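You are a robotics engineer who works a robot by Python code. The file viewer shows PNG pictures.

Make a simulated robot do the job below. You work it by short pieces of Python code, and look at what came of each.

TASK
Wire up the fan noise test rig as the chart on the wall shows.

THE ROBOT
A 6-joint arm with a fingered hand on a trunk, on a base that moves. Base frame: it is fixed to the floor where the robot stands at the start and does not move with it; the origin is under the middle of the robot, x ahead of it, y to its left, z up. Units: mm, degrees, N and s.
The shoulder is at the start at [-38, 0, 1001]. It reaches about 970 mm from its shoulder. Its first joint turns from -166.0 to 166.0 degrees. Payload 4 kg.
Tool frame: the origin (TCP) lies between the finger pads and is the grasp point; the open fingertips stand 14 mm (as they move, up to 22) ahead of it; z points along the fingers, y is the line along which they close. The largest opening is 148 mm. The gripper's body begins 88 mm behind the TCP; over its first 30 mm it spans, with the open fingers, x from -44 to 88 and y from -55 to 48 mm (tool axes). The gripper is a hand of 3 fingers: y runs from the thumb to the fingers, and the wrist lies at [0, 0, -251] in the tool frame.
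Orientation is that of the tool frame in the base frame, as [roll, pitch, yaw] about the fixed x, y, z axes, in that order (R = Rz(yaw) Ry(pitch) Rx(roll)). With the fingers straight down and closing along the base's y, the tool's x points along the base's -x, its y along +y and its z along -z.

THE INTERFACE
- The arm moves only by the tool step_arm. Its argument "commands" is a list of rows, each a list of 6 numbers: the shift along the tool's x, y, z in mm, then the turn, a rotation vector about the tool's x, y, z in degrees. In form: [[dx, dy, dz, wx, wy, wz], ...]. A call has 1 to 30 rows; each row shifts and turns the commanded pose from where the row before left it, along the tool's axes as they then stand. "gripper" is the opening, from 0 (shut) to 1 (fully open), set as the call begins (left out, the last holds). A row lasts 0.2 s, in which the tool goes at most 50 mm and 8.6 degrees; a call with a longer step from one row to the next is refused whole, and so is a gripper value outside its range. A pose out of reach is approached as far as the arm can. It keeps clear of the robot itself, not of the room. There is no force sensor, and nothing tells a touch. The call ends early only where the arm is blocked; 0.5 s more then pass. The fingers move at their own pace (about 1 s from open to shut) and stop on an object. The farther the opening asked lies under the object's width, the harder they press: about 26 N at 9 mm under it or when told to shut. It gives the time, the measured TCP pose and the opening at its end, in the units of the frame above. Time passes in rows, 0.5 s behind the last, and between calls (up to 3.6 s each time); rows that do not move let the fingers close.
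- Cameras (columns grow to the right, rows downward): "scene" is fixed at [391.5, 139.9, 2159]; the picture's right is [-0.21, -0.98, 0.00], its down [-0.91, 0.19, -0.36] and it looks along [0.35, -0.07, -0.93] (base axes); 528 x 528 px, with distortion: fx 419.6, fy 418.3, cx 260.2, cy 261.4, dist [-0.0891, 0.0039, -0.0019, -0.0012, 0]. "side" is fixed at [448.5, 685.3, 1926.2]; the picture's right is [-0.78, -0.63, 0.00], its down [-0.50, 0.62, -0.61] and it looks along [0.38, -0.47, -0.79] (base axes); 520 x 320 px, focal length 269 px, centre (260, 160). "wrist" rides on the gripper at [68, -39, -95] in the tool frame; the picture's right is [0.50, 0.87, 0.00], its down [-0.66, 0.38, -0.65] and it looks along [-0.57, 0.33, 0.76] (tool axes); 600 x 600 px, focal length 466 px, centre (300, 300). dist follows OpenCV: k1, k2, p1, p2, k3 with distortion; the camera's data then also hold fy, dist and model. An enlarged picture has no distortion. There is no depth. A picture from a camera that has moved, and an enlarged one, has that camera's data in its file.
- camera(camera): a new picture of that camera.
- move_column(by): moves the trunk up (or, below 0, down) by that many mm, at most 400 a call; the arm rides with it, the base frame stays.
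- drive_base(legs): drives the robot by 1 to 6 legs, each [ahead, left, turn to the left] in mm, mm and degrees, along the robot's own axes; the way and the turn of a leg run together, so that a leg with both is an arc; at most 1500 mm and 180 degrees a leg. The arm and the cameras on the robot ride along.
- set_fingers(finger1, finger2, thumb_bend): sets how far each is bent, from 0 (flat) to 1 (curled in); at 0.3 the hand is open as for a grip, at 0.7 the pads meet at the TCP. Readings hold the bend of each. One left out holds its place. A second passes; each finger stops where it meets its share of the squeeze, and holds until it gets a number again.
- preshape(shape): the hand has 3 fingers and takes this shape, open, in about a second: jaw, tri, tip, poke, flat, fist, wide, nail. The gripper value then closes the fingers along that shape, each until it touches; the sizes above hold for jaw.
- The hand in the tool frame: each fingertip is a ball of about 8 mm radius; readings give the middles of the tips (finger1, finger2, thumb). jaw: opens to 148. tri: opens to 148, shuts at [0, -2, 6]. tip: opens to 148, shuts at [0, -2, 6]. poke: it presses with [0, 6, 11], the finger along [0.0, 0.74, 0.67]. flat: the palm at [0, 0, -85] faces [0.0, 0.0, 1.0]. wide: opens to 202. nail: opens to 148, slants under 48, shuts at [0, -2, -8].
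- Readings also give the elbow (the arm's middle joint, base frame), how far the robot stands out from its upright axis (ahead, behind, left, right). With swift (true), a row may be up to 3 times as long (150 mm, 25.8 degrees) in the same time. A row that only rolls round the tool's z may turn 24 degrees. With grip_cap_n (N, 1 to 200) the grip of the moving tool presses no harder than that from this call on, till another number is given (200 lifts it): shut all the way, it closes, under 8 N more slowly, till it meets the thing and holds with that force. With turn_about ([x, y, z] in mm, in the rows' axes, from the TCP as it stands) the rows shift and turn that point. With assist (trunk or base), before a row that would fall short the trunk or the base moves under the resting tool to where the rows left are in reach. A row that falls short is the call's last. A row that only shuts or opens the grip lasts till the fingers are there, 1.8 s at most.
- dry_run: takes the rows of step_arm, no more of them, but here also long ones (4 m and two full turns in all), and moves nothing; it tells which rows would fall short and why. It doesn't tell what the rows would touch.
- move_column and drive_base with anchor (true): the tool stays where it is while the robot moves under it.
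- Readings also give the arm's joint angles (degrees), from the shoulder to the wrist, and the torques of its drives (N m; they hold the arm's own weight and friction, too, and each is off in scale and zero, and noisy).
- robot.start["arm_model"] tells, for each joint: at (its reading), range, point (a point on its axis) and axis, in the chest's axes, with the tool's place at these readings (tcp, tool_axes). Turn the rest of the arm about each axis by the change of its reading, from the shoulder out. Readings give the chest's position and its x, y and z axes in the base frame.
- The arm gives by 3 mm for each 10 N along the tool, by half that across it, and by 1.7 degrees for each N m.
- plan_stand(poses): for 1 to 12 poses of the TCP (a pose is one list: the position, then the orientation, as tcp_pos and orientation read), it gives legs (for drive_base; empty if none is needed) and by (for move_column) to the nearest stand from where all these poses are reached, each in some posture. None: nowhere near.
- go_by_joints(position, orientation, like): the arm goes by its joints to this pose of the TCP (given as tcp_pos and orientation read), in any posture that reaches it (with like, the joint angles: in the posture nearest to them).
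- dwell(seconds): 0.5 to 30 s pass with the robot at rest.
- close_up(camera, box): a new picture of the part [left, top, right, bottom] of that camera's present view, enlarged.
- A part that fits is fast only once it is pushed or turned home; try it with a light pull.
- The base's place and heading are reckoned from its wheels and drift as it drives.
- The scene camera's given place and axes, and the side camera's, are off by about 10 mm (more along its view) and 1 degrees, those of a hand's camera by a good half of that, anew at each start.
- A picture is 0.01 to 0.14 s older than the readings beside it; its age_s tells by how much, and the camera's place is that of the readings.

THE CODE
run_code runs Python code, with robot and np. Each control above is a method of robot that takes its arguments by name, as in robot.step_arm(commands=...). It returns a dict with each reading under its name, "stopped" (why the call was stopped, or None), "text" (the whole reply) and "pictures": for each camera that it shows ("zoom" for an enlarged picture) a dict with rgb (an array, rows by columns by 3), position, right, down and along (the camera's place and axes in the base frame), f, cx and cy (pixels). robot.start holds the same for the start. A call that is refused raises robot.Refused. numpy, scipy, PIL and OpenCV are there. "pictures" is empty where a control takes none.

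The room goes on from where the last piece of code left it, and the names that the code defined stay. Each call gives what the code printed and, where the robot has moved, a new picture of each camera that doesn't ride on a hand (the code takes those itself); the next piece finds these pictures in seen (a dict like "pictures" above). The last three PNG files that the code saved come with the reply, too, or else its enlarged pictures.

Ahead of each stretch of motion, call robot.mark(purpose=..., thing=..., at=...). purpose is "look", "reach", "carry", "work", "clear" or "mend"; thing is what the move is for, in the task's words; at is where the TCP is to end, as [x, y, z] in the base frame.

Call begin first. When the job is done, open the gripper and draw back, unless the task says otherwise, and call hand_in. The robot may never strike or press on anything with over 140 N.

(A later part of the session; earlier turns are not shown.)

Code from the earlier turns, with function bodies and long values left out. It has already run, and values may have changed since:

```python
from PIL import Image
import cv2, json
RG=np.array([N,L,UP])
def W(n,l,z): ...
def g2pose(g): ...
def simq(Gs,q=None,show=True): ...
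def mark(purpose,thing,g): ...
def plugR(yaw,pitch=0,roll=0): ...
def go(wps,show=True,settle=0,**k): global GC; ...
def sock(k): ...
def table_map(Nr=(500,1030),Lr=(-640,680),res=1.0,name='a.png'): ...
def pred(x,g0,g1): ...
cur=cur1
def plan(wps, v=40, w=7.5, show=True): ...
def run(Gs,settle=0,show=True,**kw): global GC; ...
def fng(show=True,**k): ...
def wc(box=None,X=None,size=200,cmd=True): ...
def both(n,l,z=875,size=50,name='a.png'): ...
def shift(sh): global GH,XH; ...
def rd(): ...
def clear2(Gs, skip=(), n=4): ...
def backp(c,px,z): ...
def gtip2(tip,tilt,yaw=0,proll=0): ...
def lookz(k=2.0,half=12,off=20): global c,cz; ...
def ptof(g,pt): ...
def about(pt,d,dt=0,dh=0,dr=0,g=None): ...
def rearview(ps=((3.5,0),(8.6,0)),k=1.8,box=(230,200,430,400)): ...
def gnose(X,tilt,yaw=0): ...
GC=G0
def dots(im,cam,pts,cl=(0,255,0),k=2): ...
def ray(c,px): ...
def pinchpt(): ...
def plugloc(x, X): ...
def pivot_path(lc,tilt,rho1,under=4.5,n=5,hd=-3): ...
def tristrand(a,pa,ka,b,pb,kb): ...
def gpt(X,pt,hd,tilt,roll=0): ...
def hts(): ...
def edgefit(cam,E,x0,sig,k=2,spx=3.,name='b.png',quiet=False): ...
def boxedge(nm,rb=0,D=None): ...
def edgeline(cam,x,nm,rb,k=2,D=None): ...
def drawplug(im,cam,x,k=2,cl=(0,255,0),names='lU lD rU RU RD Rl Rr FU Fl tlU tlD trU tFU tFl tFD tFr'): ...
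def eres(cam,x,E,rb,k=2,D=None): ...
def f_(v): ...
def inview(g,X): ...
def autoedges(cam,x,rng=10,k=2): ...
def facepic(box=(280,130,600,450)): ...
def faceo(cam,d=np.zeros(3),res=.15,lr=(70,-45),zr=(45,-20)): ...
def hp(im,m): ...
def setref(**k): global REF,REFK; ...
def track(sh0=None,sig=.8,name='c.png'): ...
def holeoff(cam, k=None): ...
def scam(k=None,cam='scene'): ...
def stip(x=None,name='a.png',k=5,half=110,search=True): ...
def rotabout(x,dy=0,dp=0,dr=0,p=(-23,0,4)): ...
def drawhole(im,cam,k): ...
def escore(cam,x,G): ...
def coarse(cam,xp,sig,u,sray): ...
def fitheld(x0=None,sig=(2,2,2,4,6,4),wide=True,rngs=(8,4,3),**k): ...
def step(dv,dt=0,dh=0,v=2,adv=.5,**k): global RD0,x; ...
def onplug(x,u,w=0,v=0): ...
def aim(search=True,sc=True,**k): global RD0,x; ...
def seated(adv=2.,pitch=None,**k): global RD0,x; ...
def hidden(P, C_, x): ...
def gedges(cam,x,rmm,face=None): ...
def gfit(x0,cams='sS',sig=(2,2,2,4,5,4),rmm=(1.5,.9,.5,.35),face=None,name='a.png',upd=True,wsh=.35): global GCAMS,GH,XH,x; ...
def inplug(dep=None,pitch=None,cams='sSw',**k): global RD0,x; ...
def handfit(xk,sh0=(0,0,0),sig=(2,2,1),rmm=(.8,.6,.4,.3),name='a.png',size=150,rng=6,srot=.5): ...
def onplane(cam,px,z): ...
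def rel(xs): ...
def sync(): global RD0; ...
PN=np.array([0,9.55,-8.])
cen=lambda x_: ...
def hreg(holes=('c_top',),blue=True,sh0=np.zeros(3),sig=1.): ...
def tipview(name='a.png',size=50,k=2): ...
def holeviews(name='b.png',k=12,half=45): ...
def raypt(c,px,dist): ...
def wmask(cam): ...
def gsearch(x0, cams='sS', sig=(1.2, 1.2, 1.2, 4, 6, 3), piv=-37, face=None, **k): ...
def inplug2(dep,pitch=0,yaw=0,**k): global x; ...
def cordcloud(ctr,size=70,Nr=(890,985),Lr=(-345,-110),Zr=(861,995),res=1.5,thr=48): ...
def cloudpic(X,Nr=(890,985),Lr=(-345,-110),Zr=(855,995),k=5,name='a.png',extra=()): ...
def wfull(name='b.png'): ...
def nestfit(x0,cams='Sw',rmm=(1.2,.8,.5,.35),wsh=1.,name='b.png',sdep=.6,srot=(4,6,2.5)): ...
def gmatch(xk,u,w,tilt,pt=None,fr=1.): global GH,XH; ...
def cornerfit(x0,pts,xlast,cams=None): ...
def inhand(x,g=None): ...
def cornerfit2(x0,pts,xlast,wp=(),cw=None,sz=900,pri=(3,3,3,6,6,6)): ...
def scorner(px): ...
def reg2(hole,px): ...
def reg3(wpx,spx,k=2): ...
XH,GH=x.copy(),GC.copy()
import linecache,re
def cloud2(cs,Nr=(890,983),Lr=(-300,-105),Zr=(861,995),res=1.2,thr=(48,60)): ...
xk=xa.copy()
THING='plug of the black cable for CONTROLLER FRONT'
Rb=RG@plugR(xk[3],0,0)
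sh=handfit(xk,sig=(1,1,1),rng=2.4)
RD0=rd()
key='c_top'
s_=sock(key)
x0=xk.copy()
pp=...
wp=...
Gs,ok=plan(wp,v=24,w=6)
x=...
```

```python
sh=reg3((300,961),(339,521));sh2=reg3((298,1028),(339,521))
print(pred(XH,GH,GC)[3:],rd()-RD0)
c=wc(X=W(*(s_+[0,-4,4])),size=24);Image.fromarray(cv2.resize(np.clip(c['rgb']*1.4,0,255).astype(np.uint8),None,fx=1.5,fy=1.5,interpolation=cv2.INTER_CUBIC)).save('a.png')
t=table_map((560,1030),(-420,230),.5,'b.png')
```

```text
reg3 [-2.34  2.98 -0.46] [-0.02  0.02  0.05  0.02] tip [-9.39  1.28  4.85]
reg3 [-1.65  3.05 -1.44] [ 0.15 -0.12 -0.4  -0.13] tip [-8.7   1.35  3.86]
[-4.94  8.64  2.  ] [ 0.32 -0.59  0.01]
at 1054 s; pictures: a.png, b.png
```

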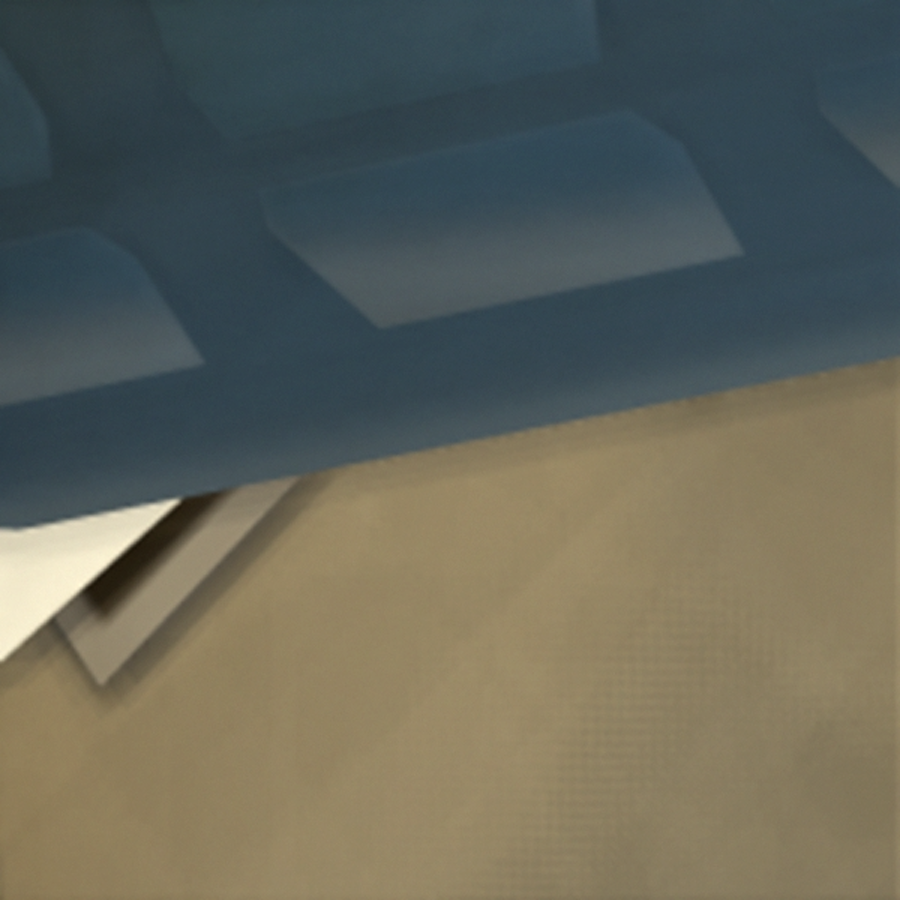

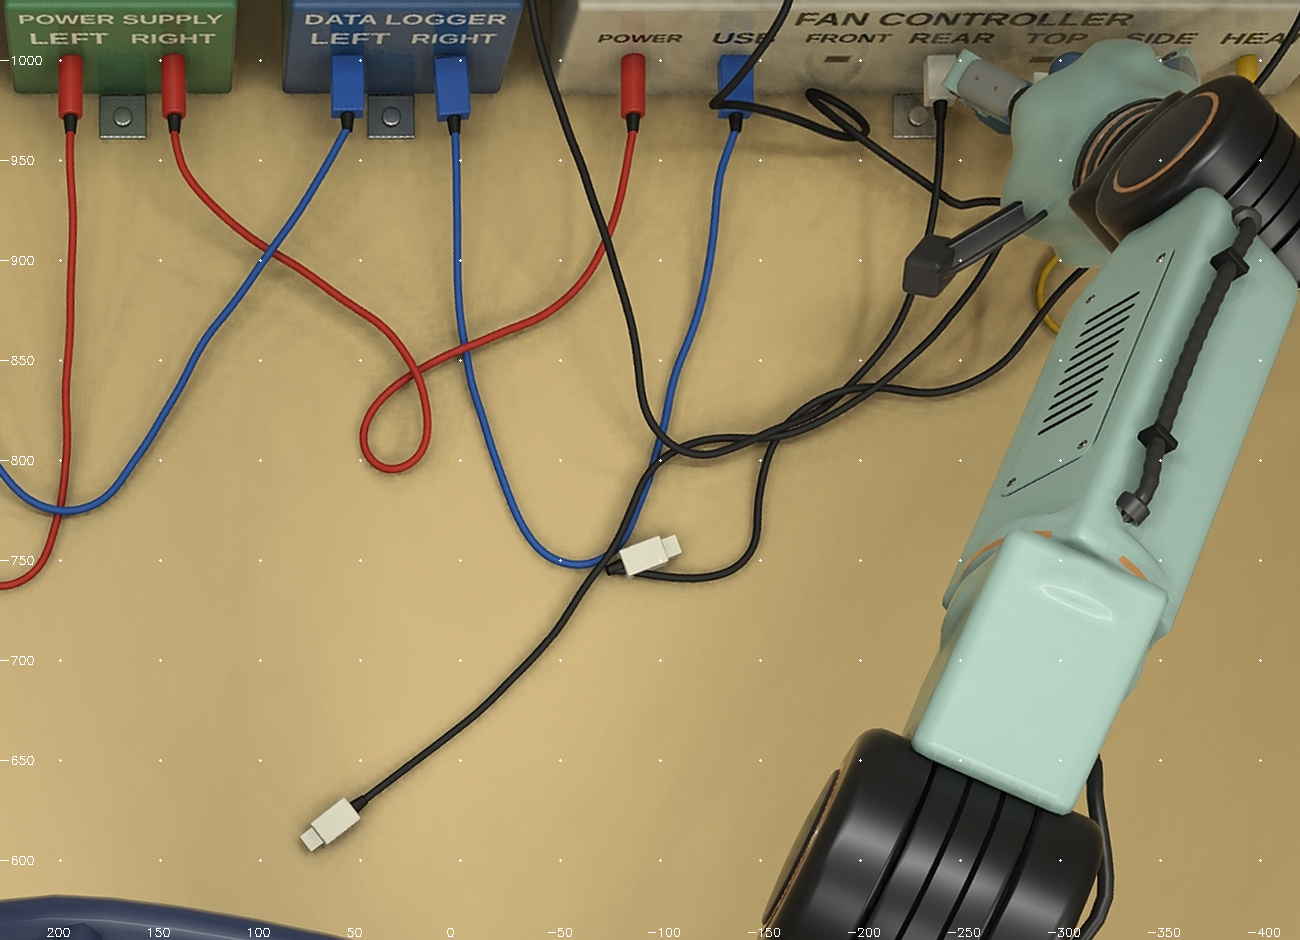

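```python
shift(sh);RD0=rd()
for tl in (29.5,27,25,23):
    g=gtip2(s_+[4,0,0],tl,-1,0);print(tl,g,pred(XH,GH,g)[3:],clear2([g])[:3])
```

```text
29.5 [ 968.35 -279.72  902.91    5.09   29.5    -2.12] [-1.    7.34  0.  ] [(-0.7, 'device', 'f2dip'), (3.9, 'c_rear', 'f1dip'), (4.1, 'device', 'thtip')]
27 [ 968.52 -279.72  903.78    5.18   27.     -1.86] [-1.    4.83 -0.  ] [(-1.3, 'device', 'f2dip'), (2.8, 'device', 'thtip'), (3.6, 'device', 'f1dip')]
25 [ 968.68 -279.72  904.47    5.24   25.     -1.64] [-1.    2.82 -0.  ] [(-1.8, 'device', 'f2dip'), (1.7, 'device', 'thtip'), (3.2, 'device', 'f1dip')]
23 [ 968.86 -279.73  905.15    5.29   23.     -1.42] [-1.    0.81 -0.  ] [(-3.2, 'device', 'f2pip'), (0.6, 'device', 'thtip'), (2.7, 'device', 'f1dip')]
at 1054 s; pictures: none, as the robot has not moved
```

```python
g=gtip2(s_+[-1.2,0,.4],27,-3,0);print(g,clear2([g])[:2])
go([g],cmd=True,v=4,w=2,settle=1)
x=gfit(pred(XH,GH,GC),'w',sig=(1,1,1,2,3,2),name='c.png')
tipview();holeviews('b.png')
```

```text
[ 963.3  -279.03  904.18    3.18   27.     -1.86] [(4.1, 'c_rear', 'f1dip'), (5.0, 'device', 'f2dip')]
t 1055.3 g [ 961.06 -279.29  905.02    2.87   26.8    -1.8 ] err [-2.24 -0.26  0.84 -0.31 -0.2   0.06] q [ 24.4  23.6  73.8  21.   47.  -37.3] tips [[14.4, 7.0, -9.6], [-12.8, 6.1, -10.0]]
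plug rel [-1.2  -0.07  0.4 ] ypr [-3.22  4.86  0.28] sd [0.38 0.36 0.35 0.2  0.18 0.59] n [36] wrist off [ 0. -0. -0.]
at 1055 s; pictures: scene, side, c.png, a.png, b.png
```

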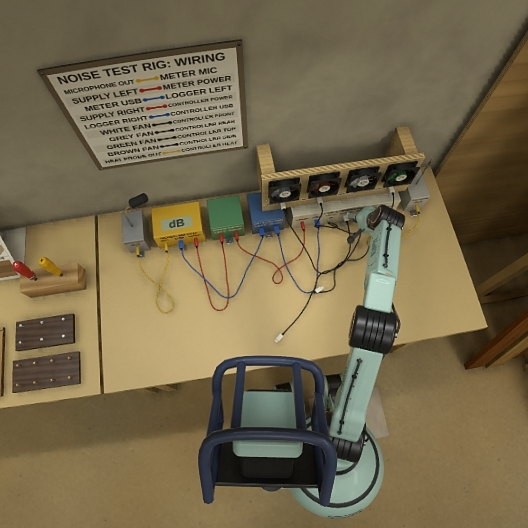

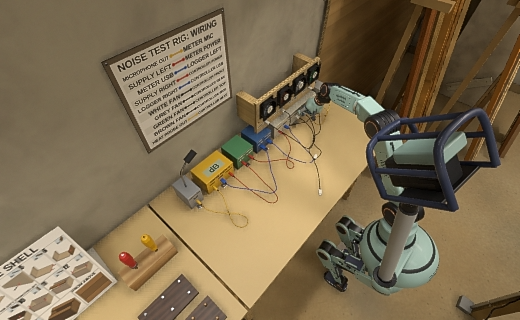

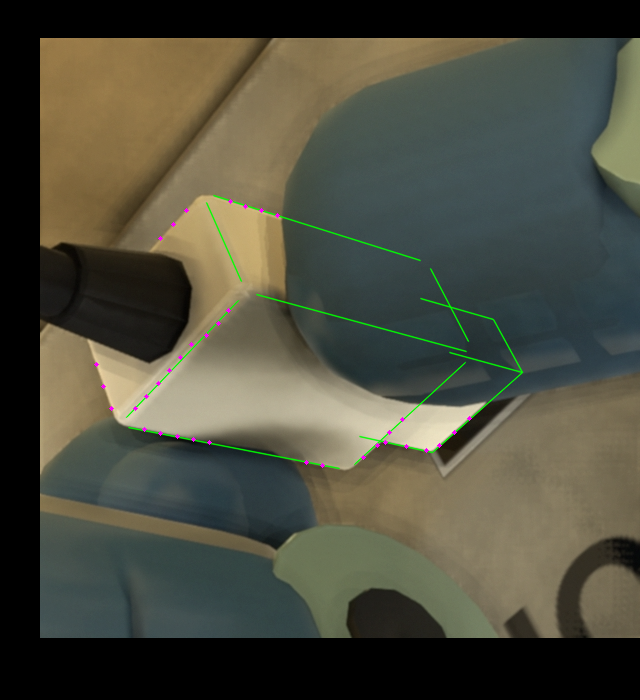

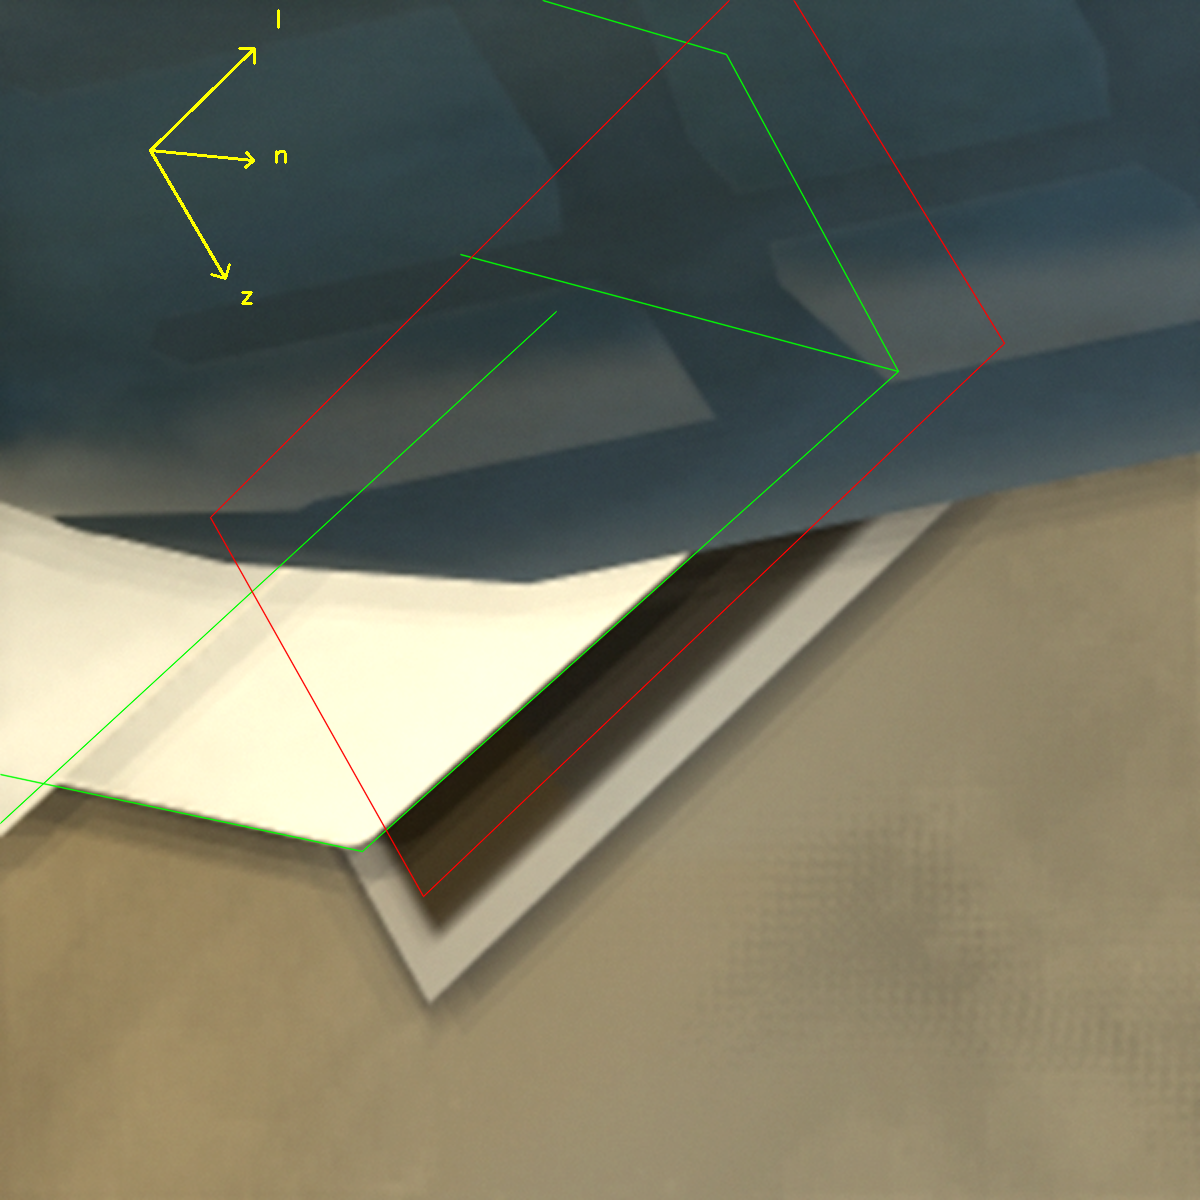

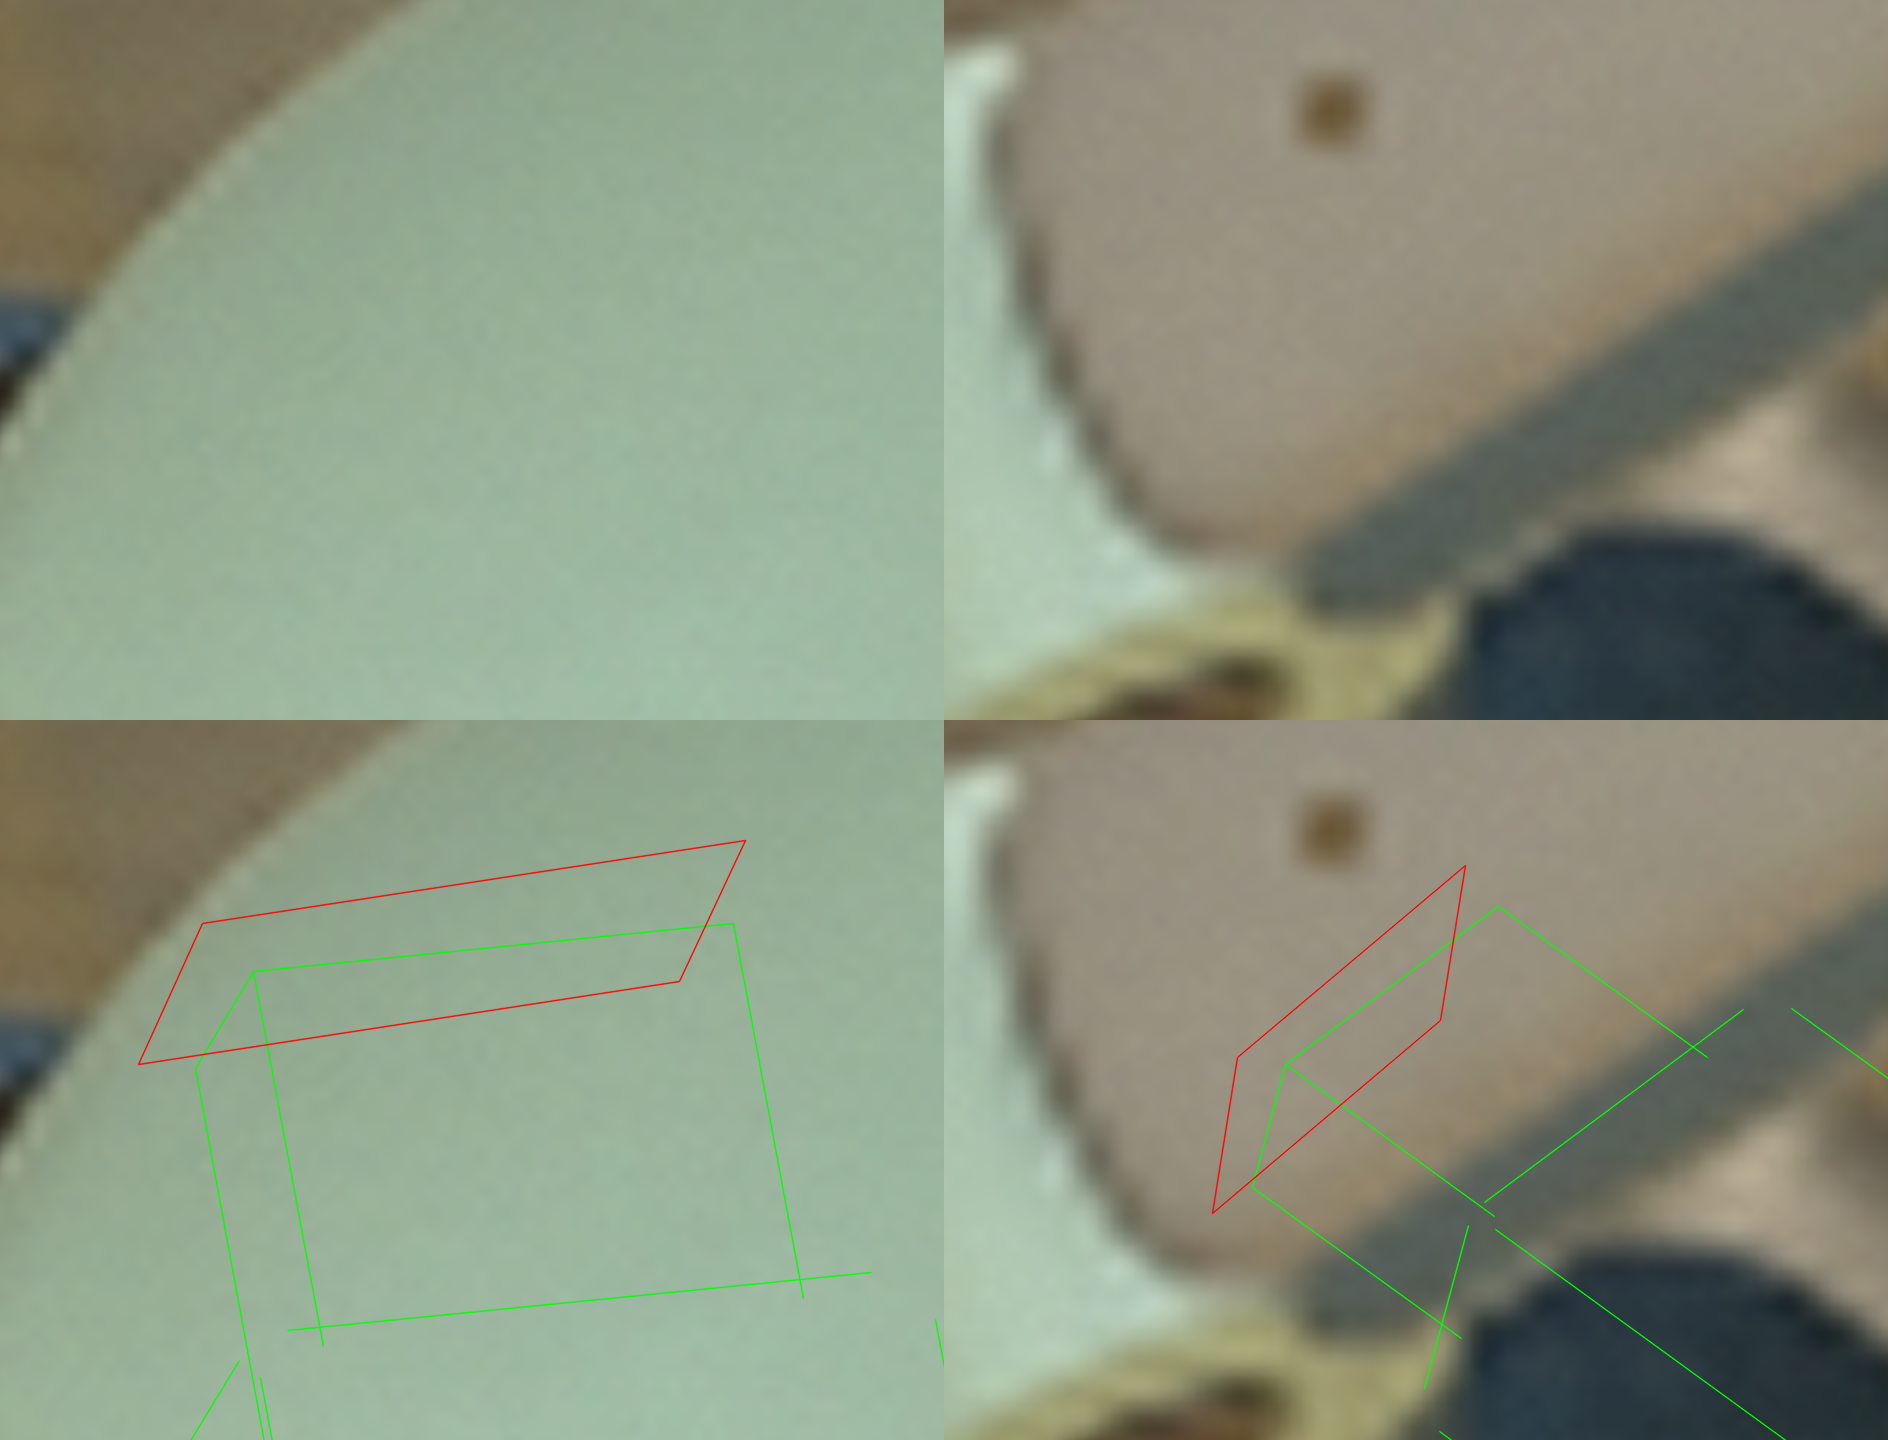

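```python
print(rd()-RD0);shift(np.array([-.16,.17,-.47]));G0=GC.copy()
run([G0+[.8,0,.15,0,0,0],G0+[2,0,.15,0,0,0],G0+[3.2,0,.15,0,0,0],G0+[4.4,0,.15,0,0,0],G0+[5.5,0,.15,0,0,0]],settle=1)
xp=pred(XH,GH,GC);xp[0]-=1.8
x=gfit(xp,'w',sig=(1,1,1,2,3,2),name='c.png',upd=False)
tipview();print(pred(XH,GH,GC)[:3]-s_,cur['joint torques'])
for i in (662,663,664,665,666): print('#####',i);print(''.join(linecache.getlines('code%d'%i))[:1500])
```

```text
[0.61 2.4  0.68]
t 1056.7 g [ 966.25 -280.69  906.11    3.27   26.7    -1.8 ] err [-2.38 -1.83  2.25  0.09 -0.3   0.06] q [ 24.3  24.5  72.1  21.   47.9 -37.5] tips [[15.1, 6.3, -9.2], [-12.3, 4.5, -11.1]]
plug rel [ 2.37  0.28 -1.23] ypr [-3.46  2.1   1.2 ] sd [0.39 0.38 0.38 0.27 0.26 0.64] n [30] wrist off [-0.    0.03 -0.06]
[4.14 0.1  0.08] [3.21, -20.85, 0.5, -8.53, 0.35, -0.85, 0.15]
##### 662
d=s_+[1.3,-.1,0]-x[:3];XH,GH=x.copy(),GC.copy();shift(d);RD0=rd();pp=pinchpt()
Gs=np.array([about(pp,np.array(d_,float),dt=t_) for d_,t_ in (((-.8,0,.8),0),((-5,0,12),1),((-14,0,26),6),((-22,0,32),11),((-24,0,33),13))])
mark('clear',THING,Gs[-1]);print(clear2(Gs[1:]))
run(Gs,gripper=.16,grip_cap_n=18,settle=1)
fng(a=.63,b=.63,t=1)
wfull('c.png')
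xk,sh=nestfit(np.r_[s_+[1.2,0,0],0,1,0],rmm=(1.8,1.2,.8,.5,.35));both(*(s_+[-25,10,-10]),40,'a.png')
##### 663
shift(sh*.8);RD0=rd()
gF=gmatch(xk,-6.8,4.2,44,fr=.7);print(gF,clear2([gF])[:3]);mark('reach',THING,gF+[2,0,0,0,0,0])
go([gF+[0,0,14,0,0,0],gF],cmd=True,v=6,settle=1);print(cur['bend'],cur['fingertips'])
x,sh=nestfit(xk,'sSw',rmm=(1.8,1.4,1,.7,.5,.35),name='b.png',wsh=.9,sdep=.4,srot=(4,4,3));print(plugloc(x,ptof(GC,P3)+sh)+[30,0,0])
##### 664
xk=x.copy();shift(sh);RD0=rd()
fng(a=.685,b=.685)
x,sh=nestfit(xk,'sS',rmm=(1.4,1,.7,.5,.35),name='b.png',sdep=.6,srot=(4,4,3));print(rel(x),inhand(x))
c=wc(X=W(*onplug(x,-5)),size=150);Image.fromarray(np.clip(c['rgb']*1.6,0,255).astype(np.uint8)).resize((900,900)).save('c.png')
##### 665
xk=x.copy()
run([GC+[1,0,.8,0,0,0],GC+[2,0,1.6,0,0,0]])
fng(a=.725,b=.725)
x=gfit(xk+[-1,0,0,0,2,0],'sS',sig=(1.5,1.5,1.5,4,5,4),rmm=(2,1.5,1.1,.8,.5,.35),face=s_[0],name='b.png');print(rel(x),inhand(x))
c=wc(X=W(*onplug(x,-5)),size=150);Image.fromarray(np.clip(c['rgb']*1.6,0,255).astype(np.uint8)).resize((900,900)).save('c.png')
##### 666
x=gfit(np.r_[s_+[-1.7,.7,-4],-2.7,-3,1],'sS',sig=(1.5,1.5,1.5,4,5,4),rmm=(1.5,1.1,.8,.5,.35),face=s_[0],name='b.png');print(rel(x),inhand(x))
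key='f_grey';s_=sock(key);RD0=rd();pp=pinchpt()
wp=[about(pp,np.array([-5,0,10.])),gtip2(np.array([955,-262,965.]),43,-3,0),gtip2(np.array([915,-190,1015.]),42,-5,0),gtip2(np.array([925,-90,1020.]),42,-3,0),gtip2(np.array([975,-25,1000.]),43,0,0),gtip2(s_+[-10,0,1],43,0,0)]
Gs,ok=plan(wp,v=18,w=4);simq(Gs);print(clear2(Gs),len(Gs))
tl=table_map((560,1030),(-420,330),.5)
at 1057 s; pictures: scene, side, c.png, a.png
```

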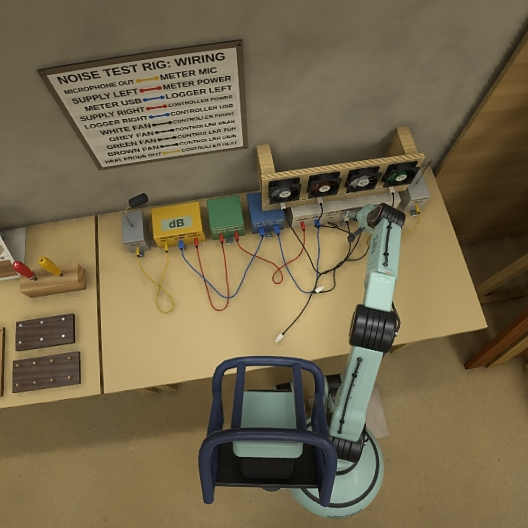

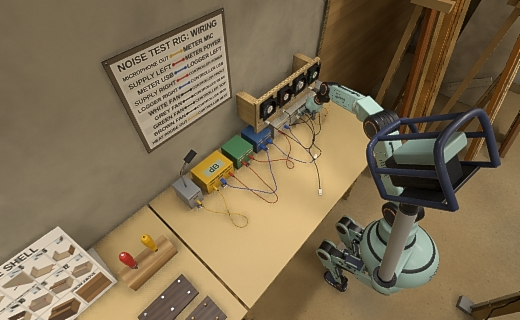

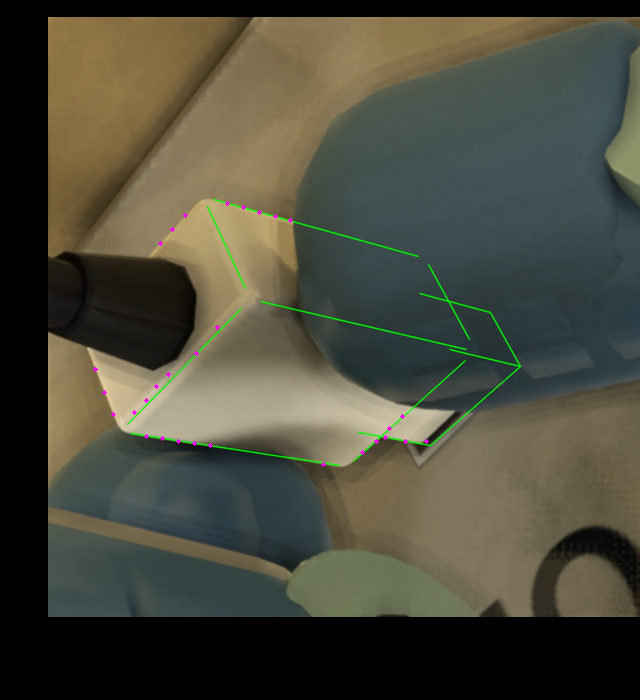

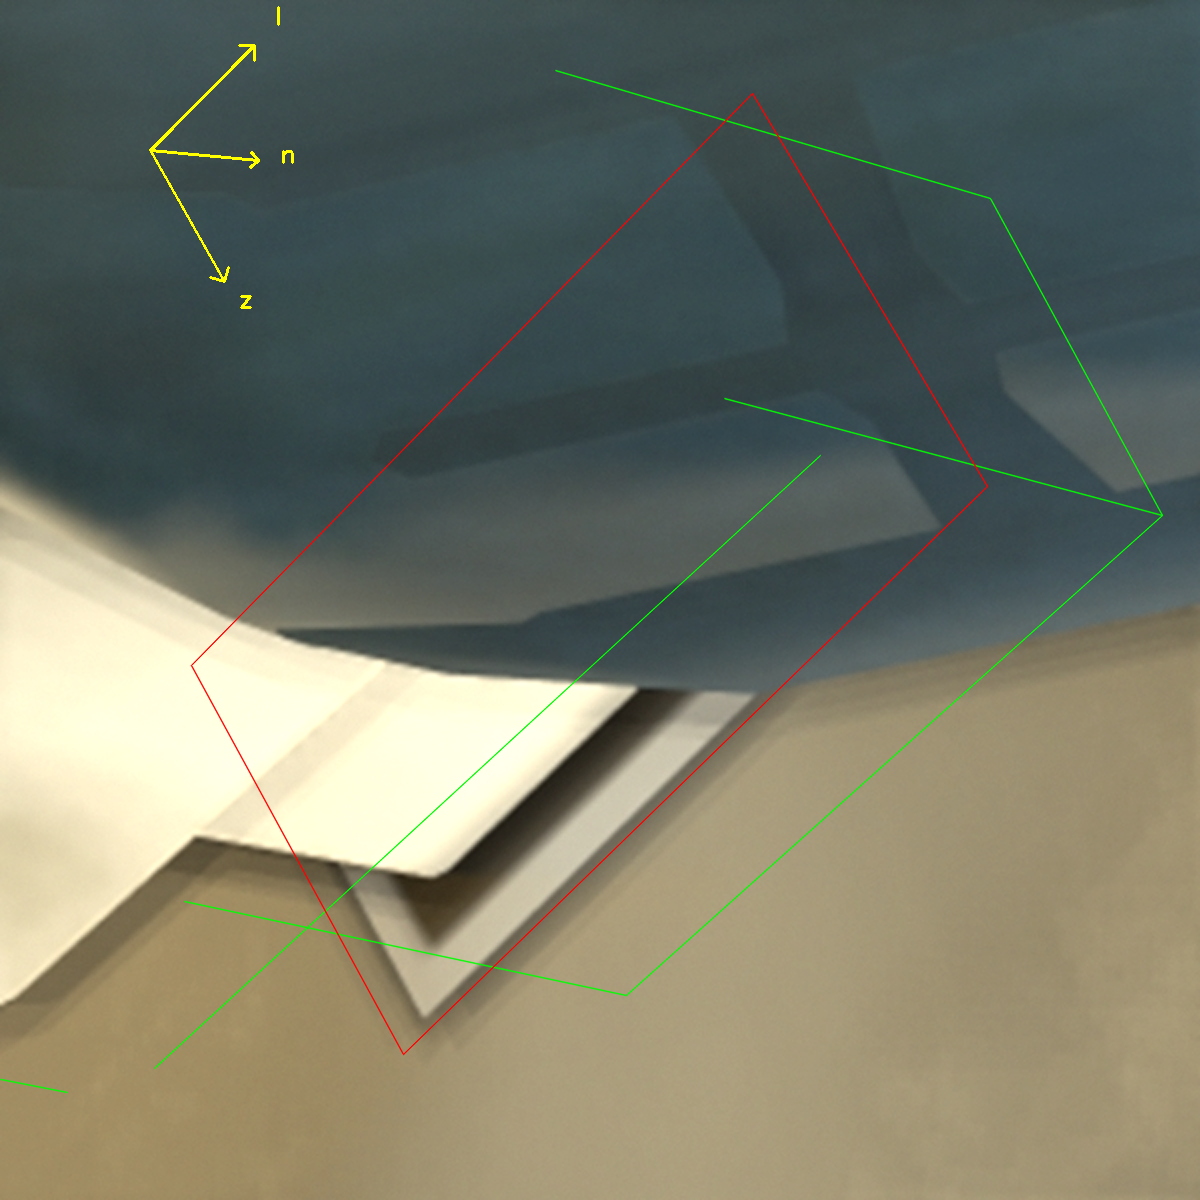

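```python
print(rel(x),rel(pred(XH,GH,GC)),clear2([GC])[:3])
both(*(s_+[-10,-35,15]),22,'a.png');wfull('b.png')
```

```text
[[8.9, 13.5, 6.1], [9.7, -13.9, 8.4]] [[7.4, 13.6, 6.2], [8.2, -13.9, 8.0]] [(1.2, 'device', 'f2dip'), (2.6, 'device', 'thtip'), (3.0, 'device', 'f1dip')]
at 1057 s; pictures: a.png, b.png
```

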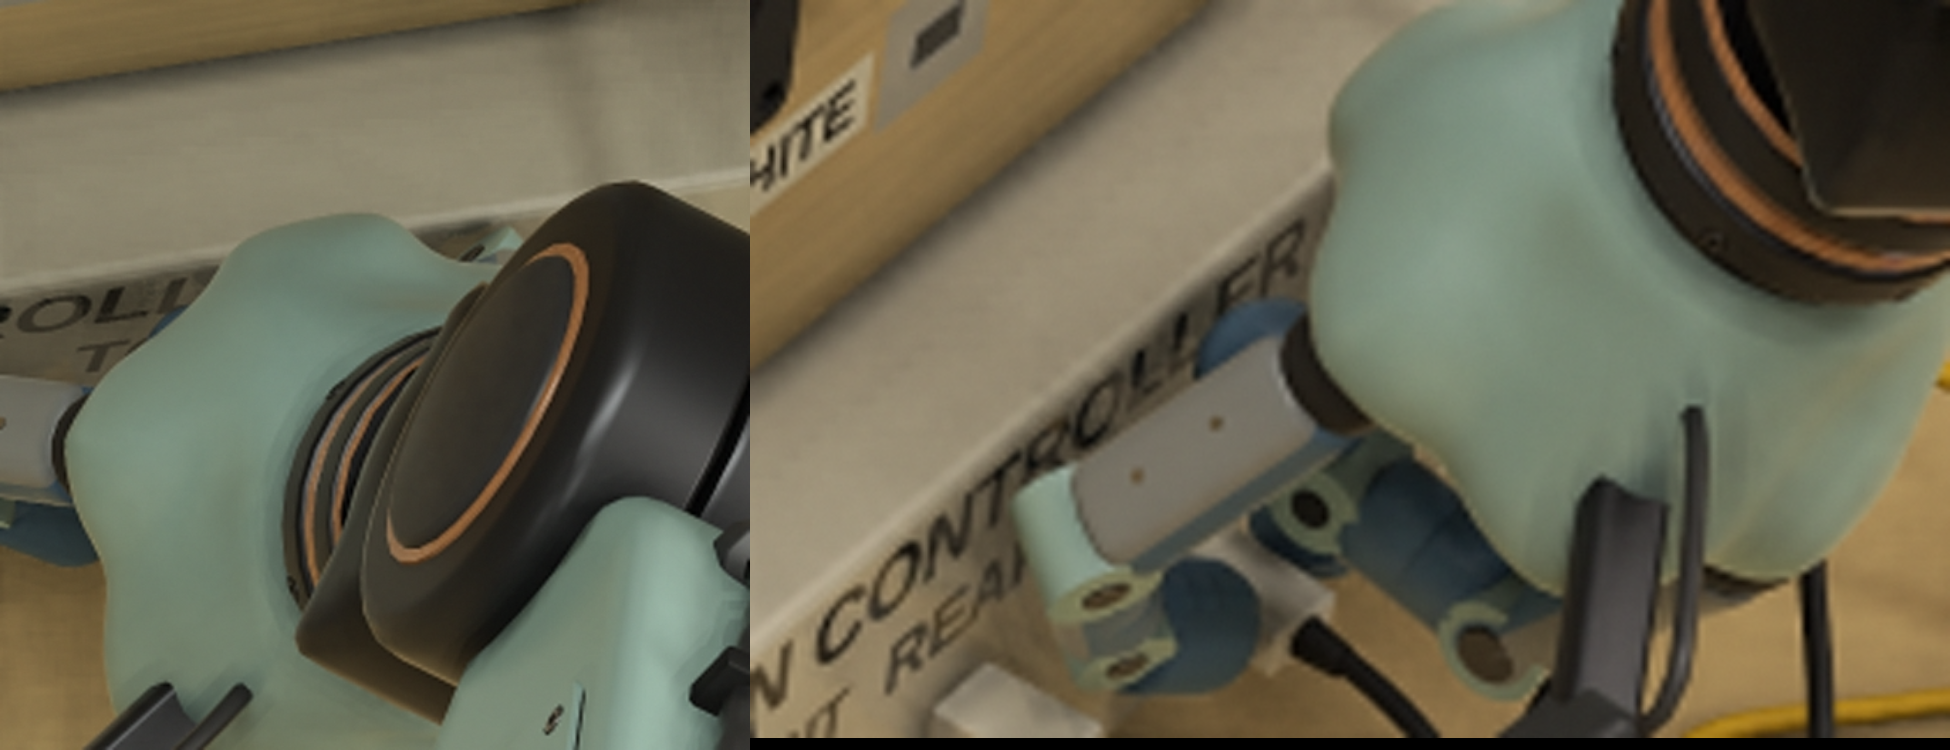

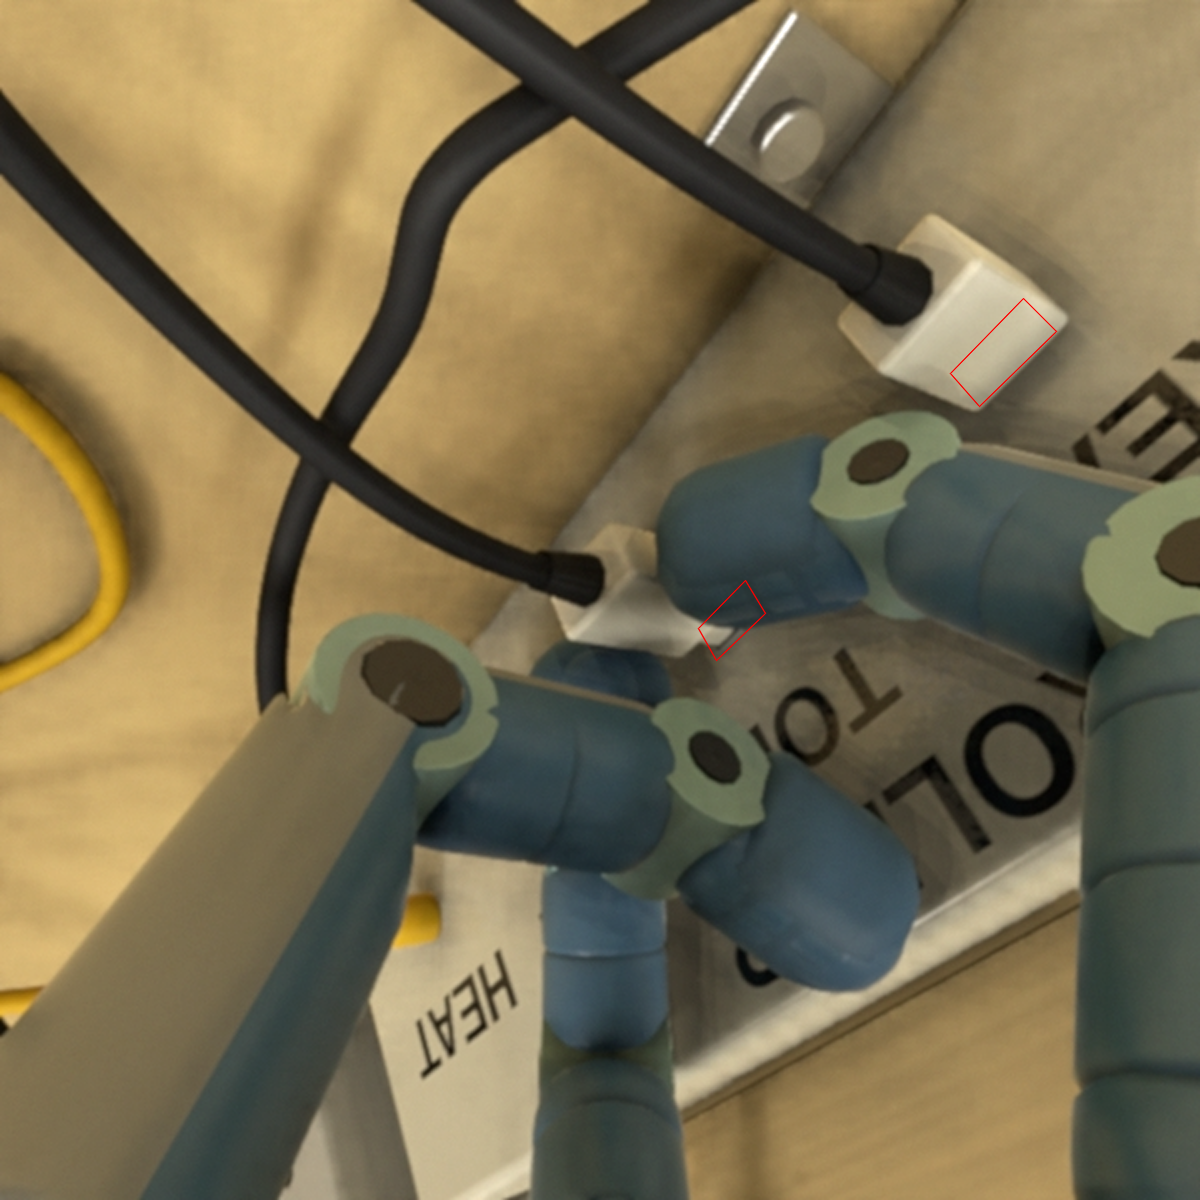

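```python
d=s_+[.7,-.2,-.25]-x[:3];XH,GH=x.copy(),GC.copy();shift(d);tp=s_+[.7,0,0]
def abouttip(tp,d,dh=0,dt=0):
    P,R=g2pose(GC);pt=R.T@(tp@RG-P);return about(pt,np.array(d,float),dt=dt,dh=dh)
Gs=np.array([abouttip(tp,[.5,.1,-.2],1.2),abouttip(tp,[1.1,.2,-.3],2.4)]);print(clear2(Gs)[:3])
run(Gs,settle=1)
x=gfit(pred(XH,GH,GC)-[.6,0,0,0,0,0],'w',sig=(1,1,1,2,3,2),name='c.png',upd=False);print(rel(x))
tipview()
```

```text
[(0.5, 'device', 'f2dip'), (3.2, 'device', 'thtip'), (4.1, 'c_rear', 'f1dip')]
t 1057.4 g [ 966.47 -281.65  905.42    5.57   26.8    -1.8 ] err [-1.64 -1.76  0.88 -0.01 -0.2   0.06] q [ 24.8  25.   71.4  22.2  48.7 -40.5] tips [[15.1, 6.3, -9.2], [-12.3, 4.5, -11.1]]
plug rel [ 1.12 -0.02 -0.06] ypr [-1.68  3.82  2.25] sd [0.38 0.37 0.36 0.26 0.25 0.61] n [33] wrist off [-0.01  0.02  0.01]
[[9.6, 13.4, 6.0], [10.7, -13.9, 8.7]]
at 1057 s; pictures: scene, side, c.png, a.png
```

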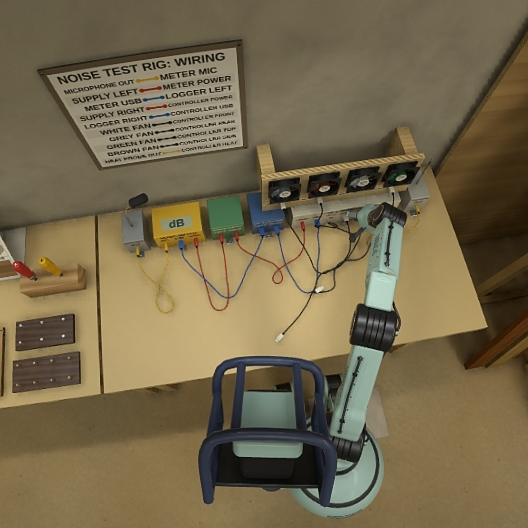

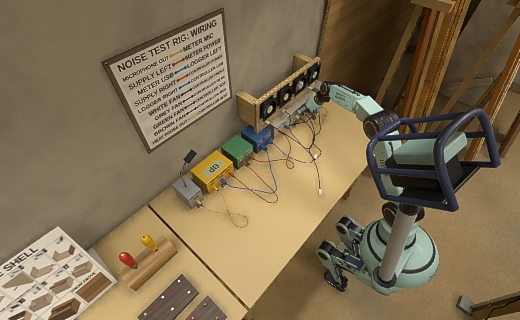

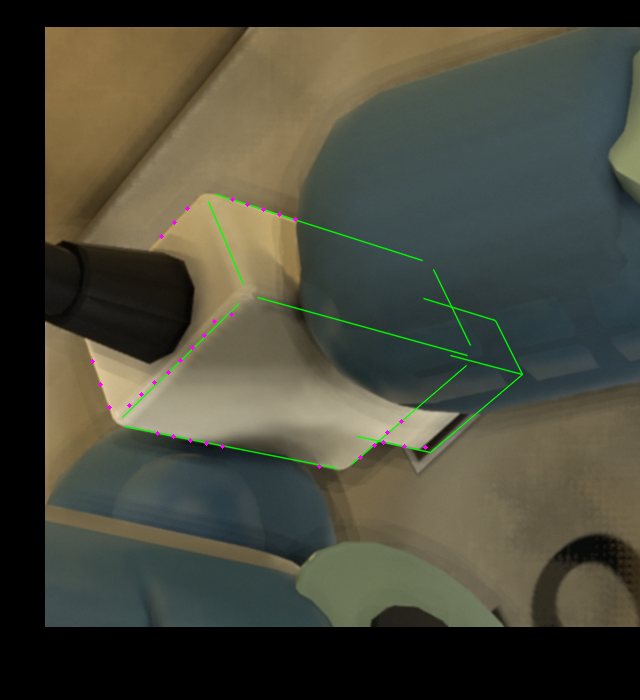

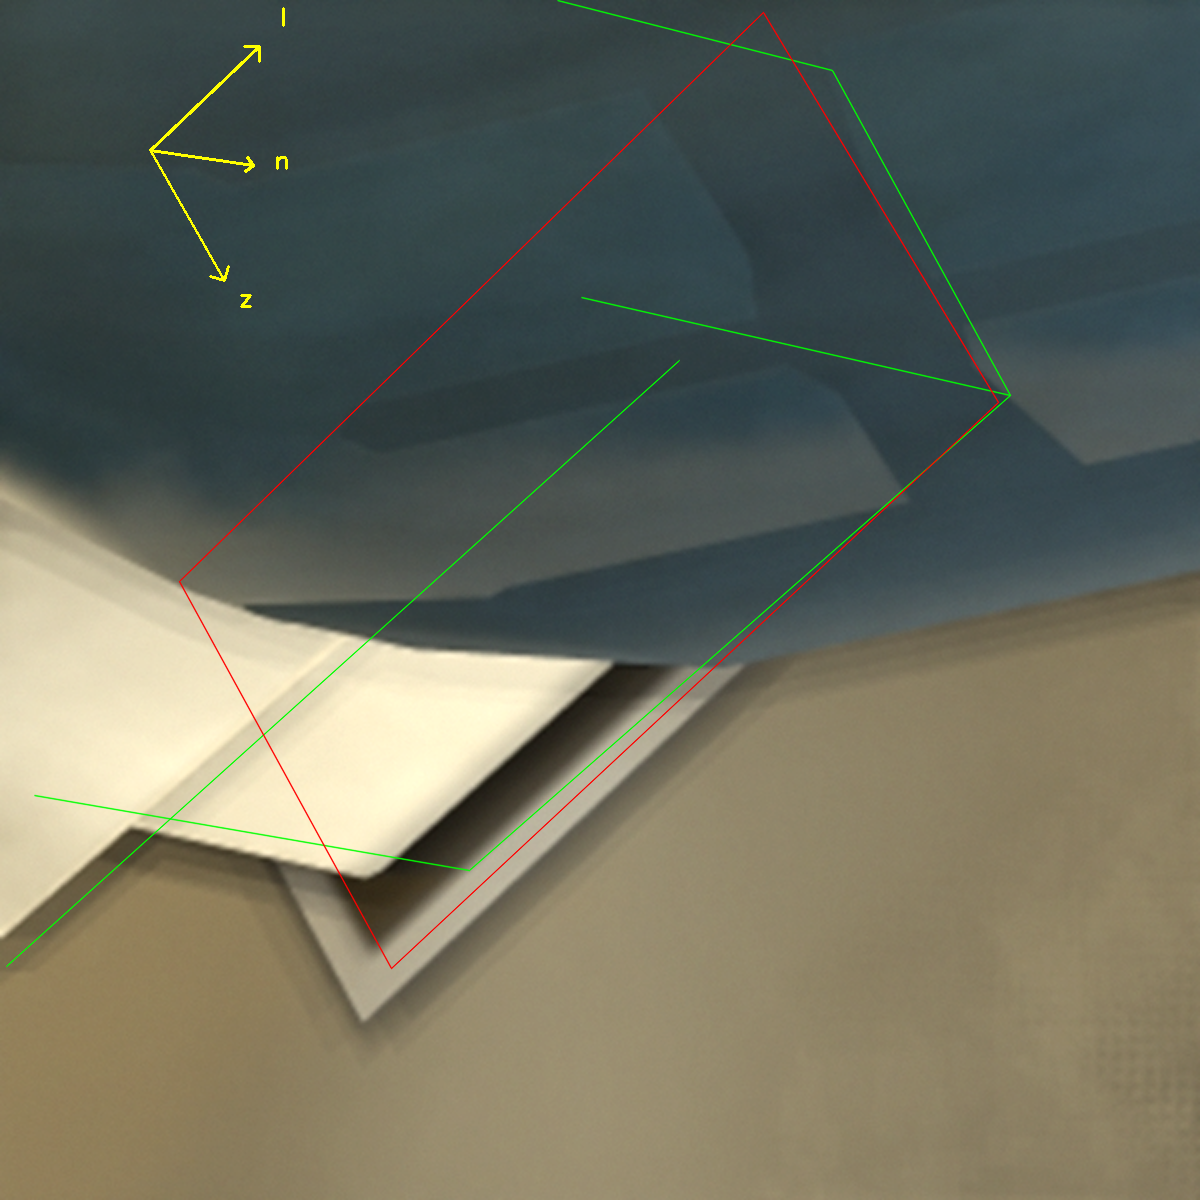

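```python
d=s_+[1.3,-.1,0]-x[:3];XH,GH=x.copy(),GC.copy();shift(d);RD0=rd();pp=pinchpt()
Gs=np.array([about(pp,np.array(d_,float),dt=t_,dh=h_) for d_,t_,h_ in (((-.8,0,.8),0,0),((-5,0,12),1,-1),((-14,0,26),7,-3),((-22,0,32),13,-5),((-24,0,33),15.5,-6))])
mark('clear',THING,Gs[-1]);print(clear2(Gs[1:]))
run(Gs,gripper=.16,grip_cap_n=18,settle=1)
fng(a=.63,b=.63,t=1)
wfull('c.png')
xk,sh=nestfit(np.r_[s_+[1.2,0,0],-2,3,0],rmm=(1.8,1.2,.8,.5,.35));both(*(s_+[-25,10,-10]),40,'a.png')
```

```text
[(6.0, 'device', 'f2dip'), (8.5, 'device', 'thtip'), (9.4, 'device', 'f1dip'), (14.0, 'c_rear', 'f1dip')]
t 1059.0 g [ 944.53 -281.94  939.16   -0.33   42.5    -1.9 ] err [ 0.23 -1.68  0.77  0.09  0.   -0.04] q [ 27.3  14.   91.3  45.7  29.8 -58.8] tips [[18.4, 10.4, -7.9], [-16.8, 10.0, -8.1]]
t 1060.3 bend [0.7, 0.7, 0.93] [[12.2, 7.1, -0.5], [-11.6, 7.9, -1.0], [-0.3, 18.2, -30.4]] w 18.6
nest [ 0.57 -0.19  0.18] [-10.61   1.91   3.95] hand shift [ 1.37  0.32 -0.15]
at 1060 s; pictures: scene, side, c.png, b.png, a.png
```

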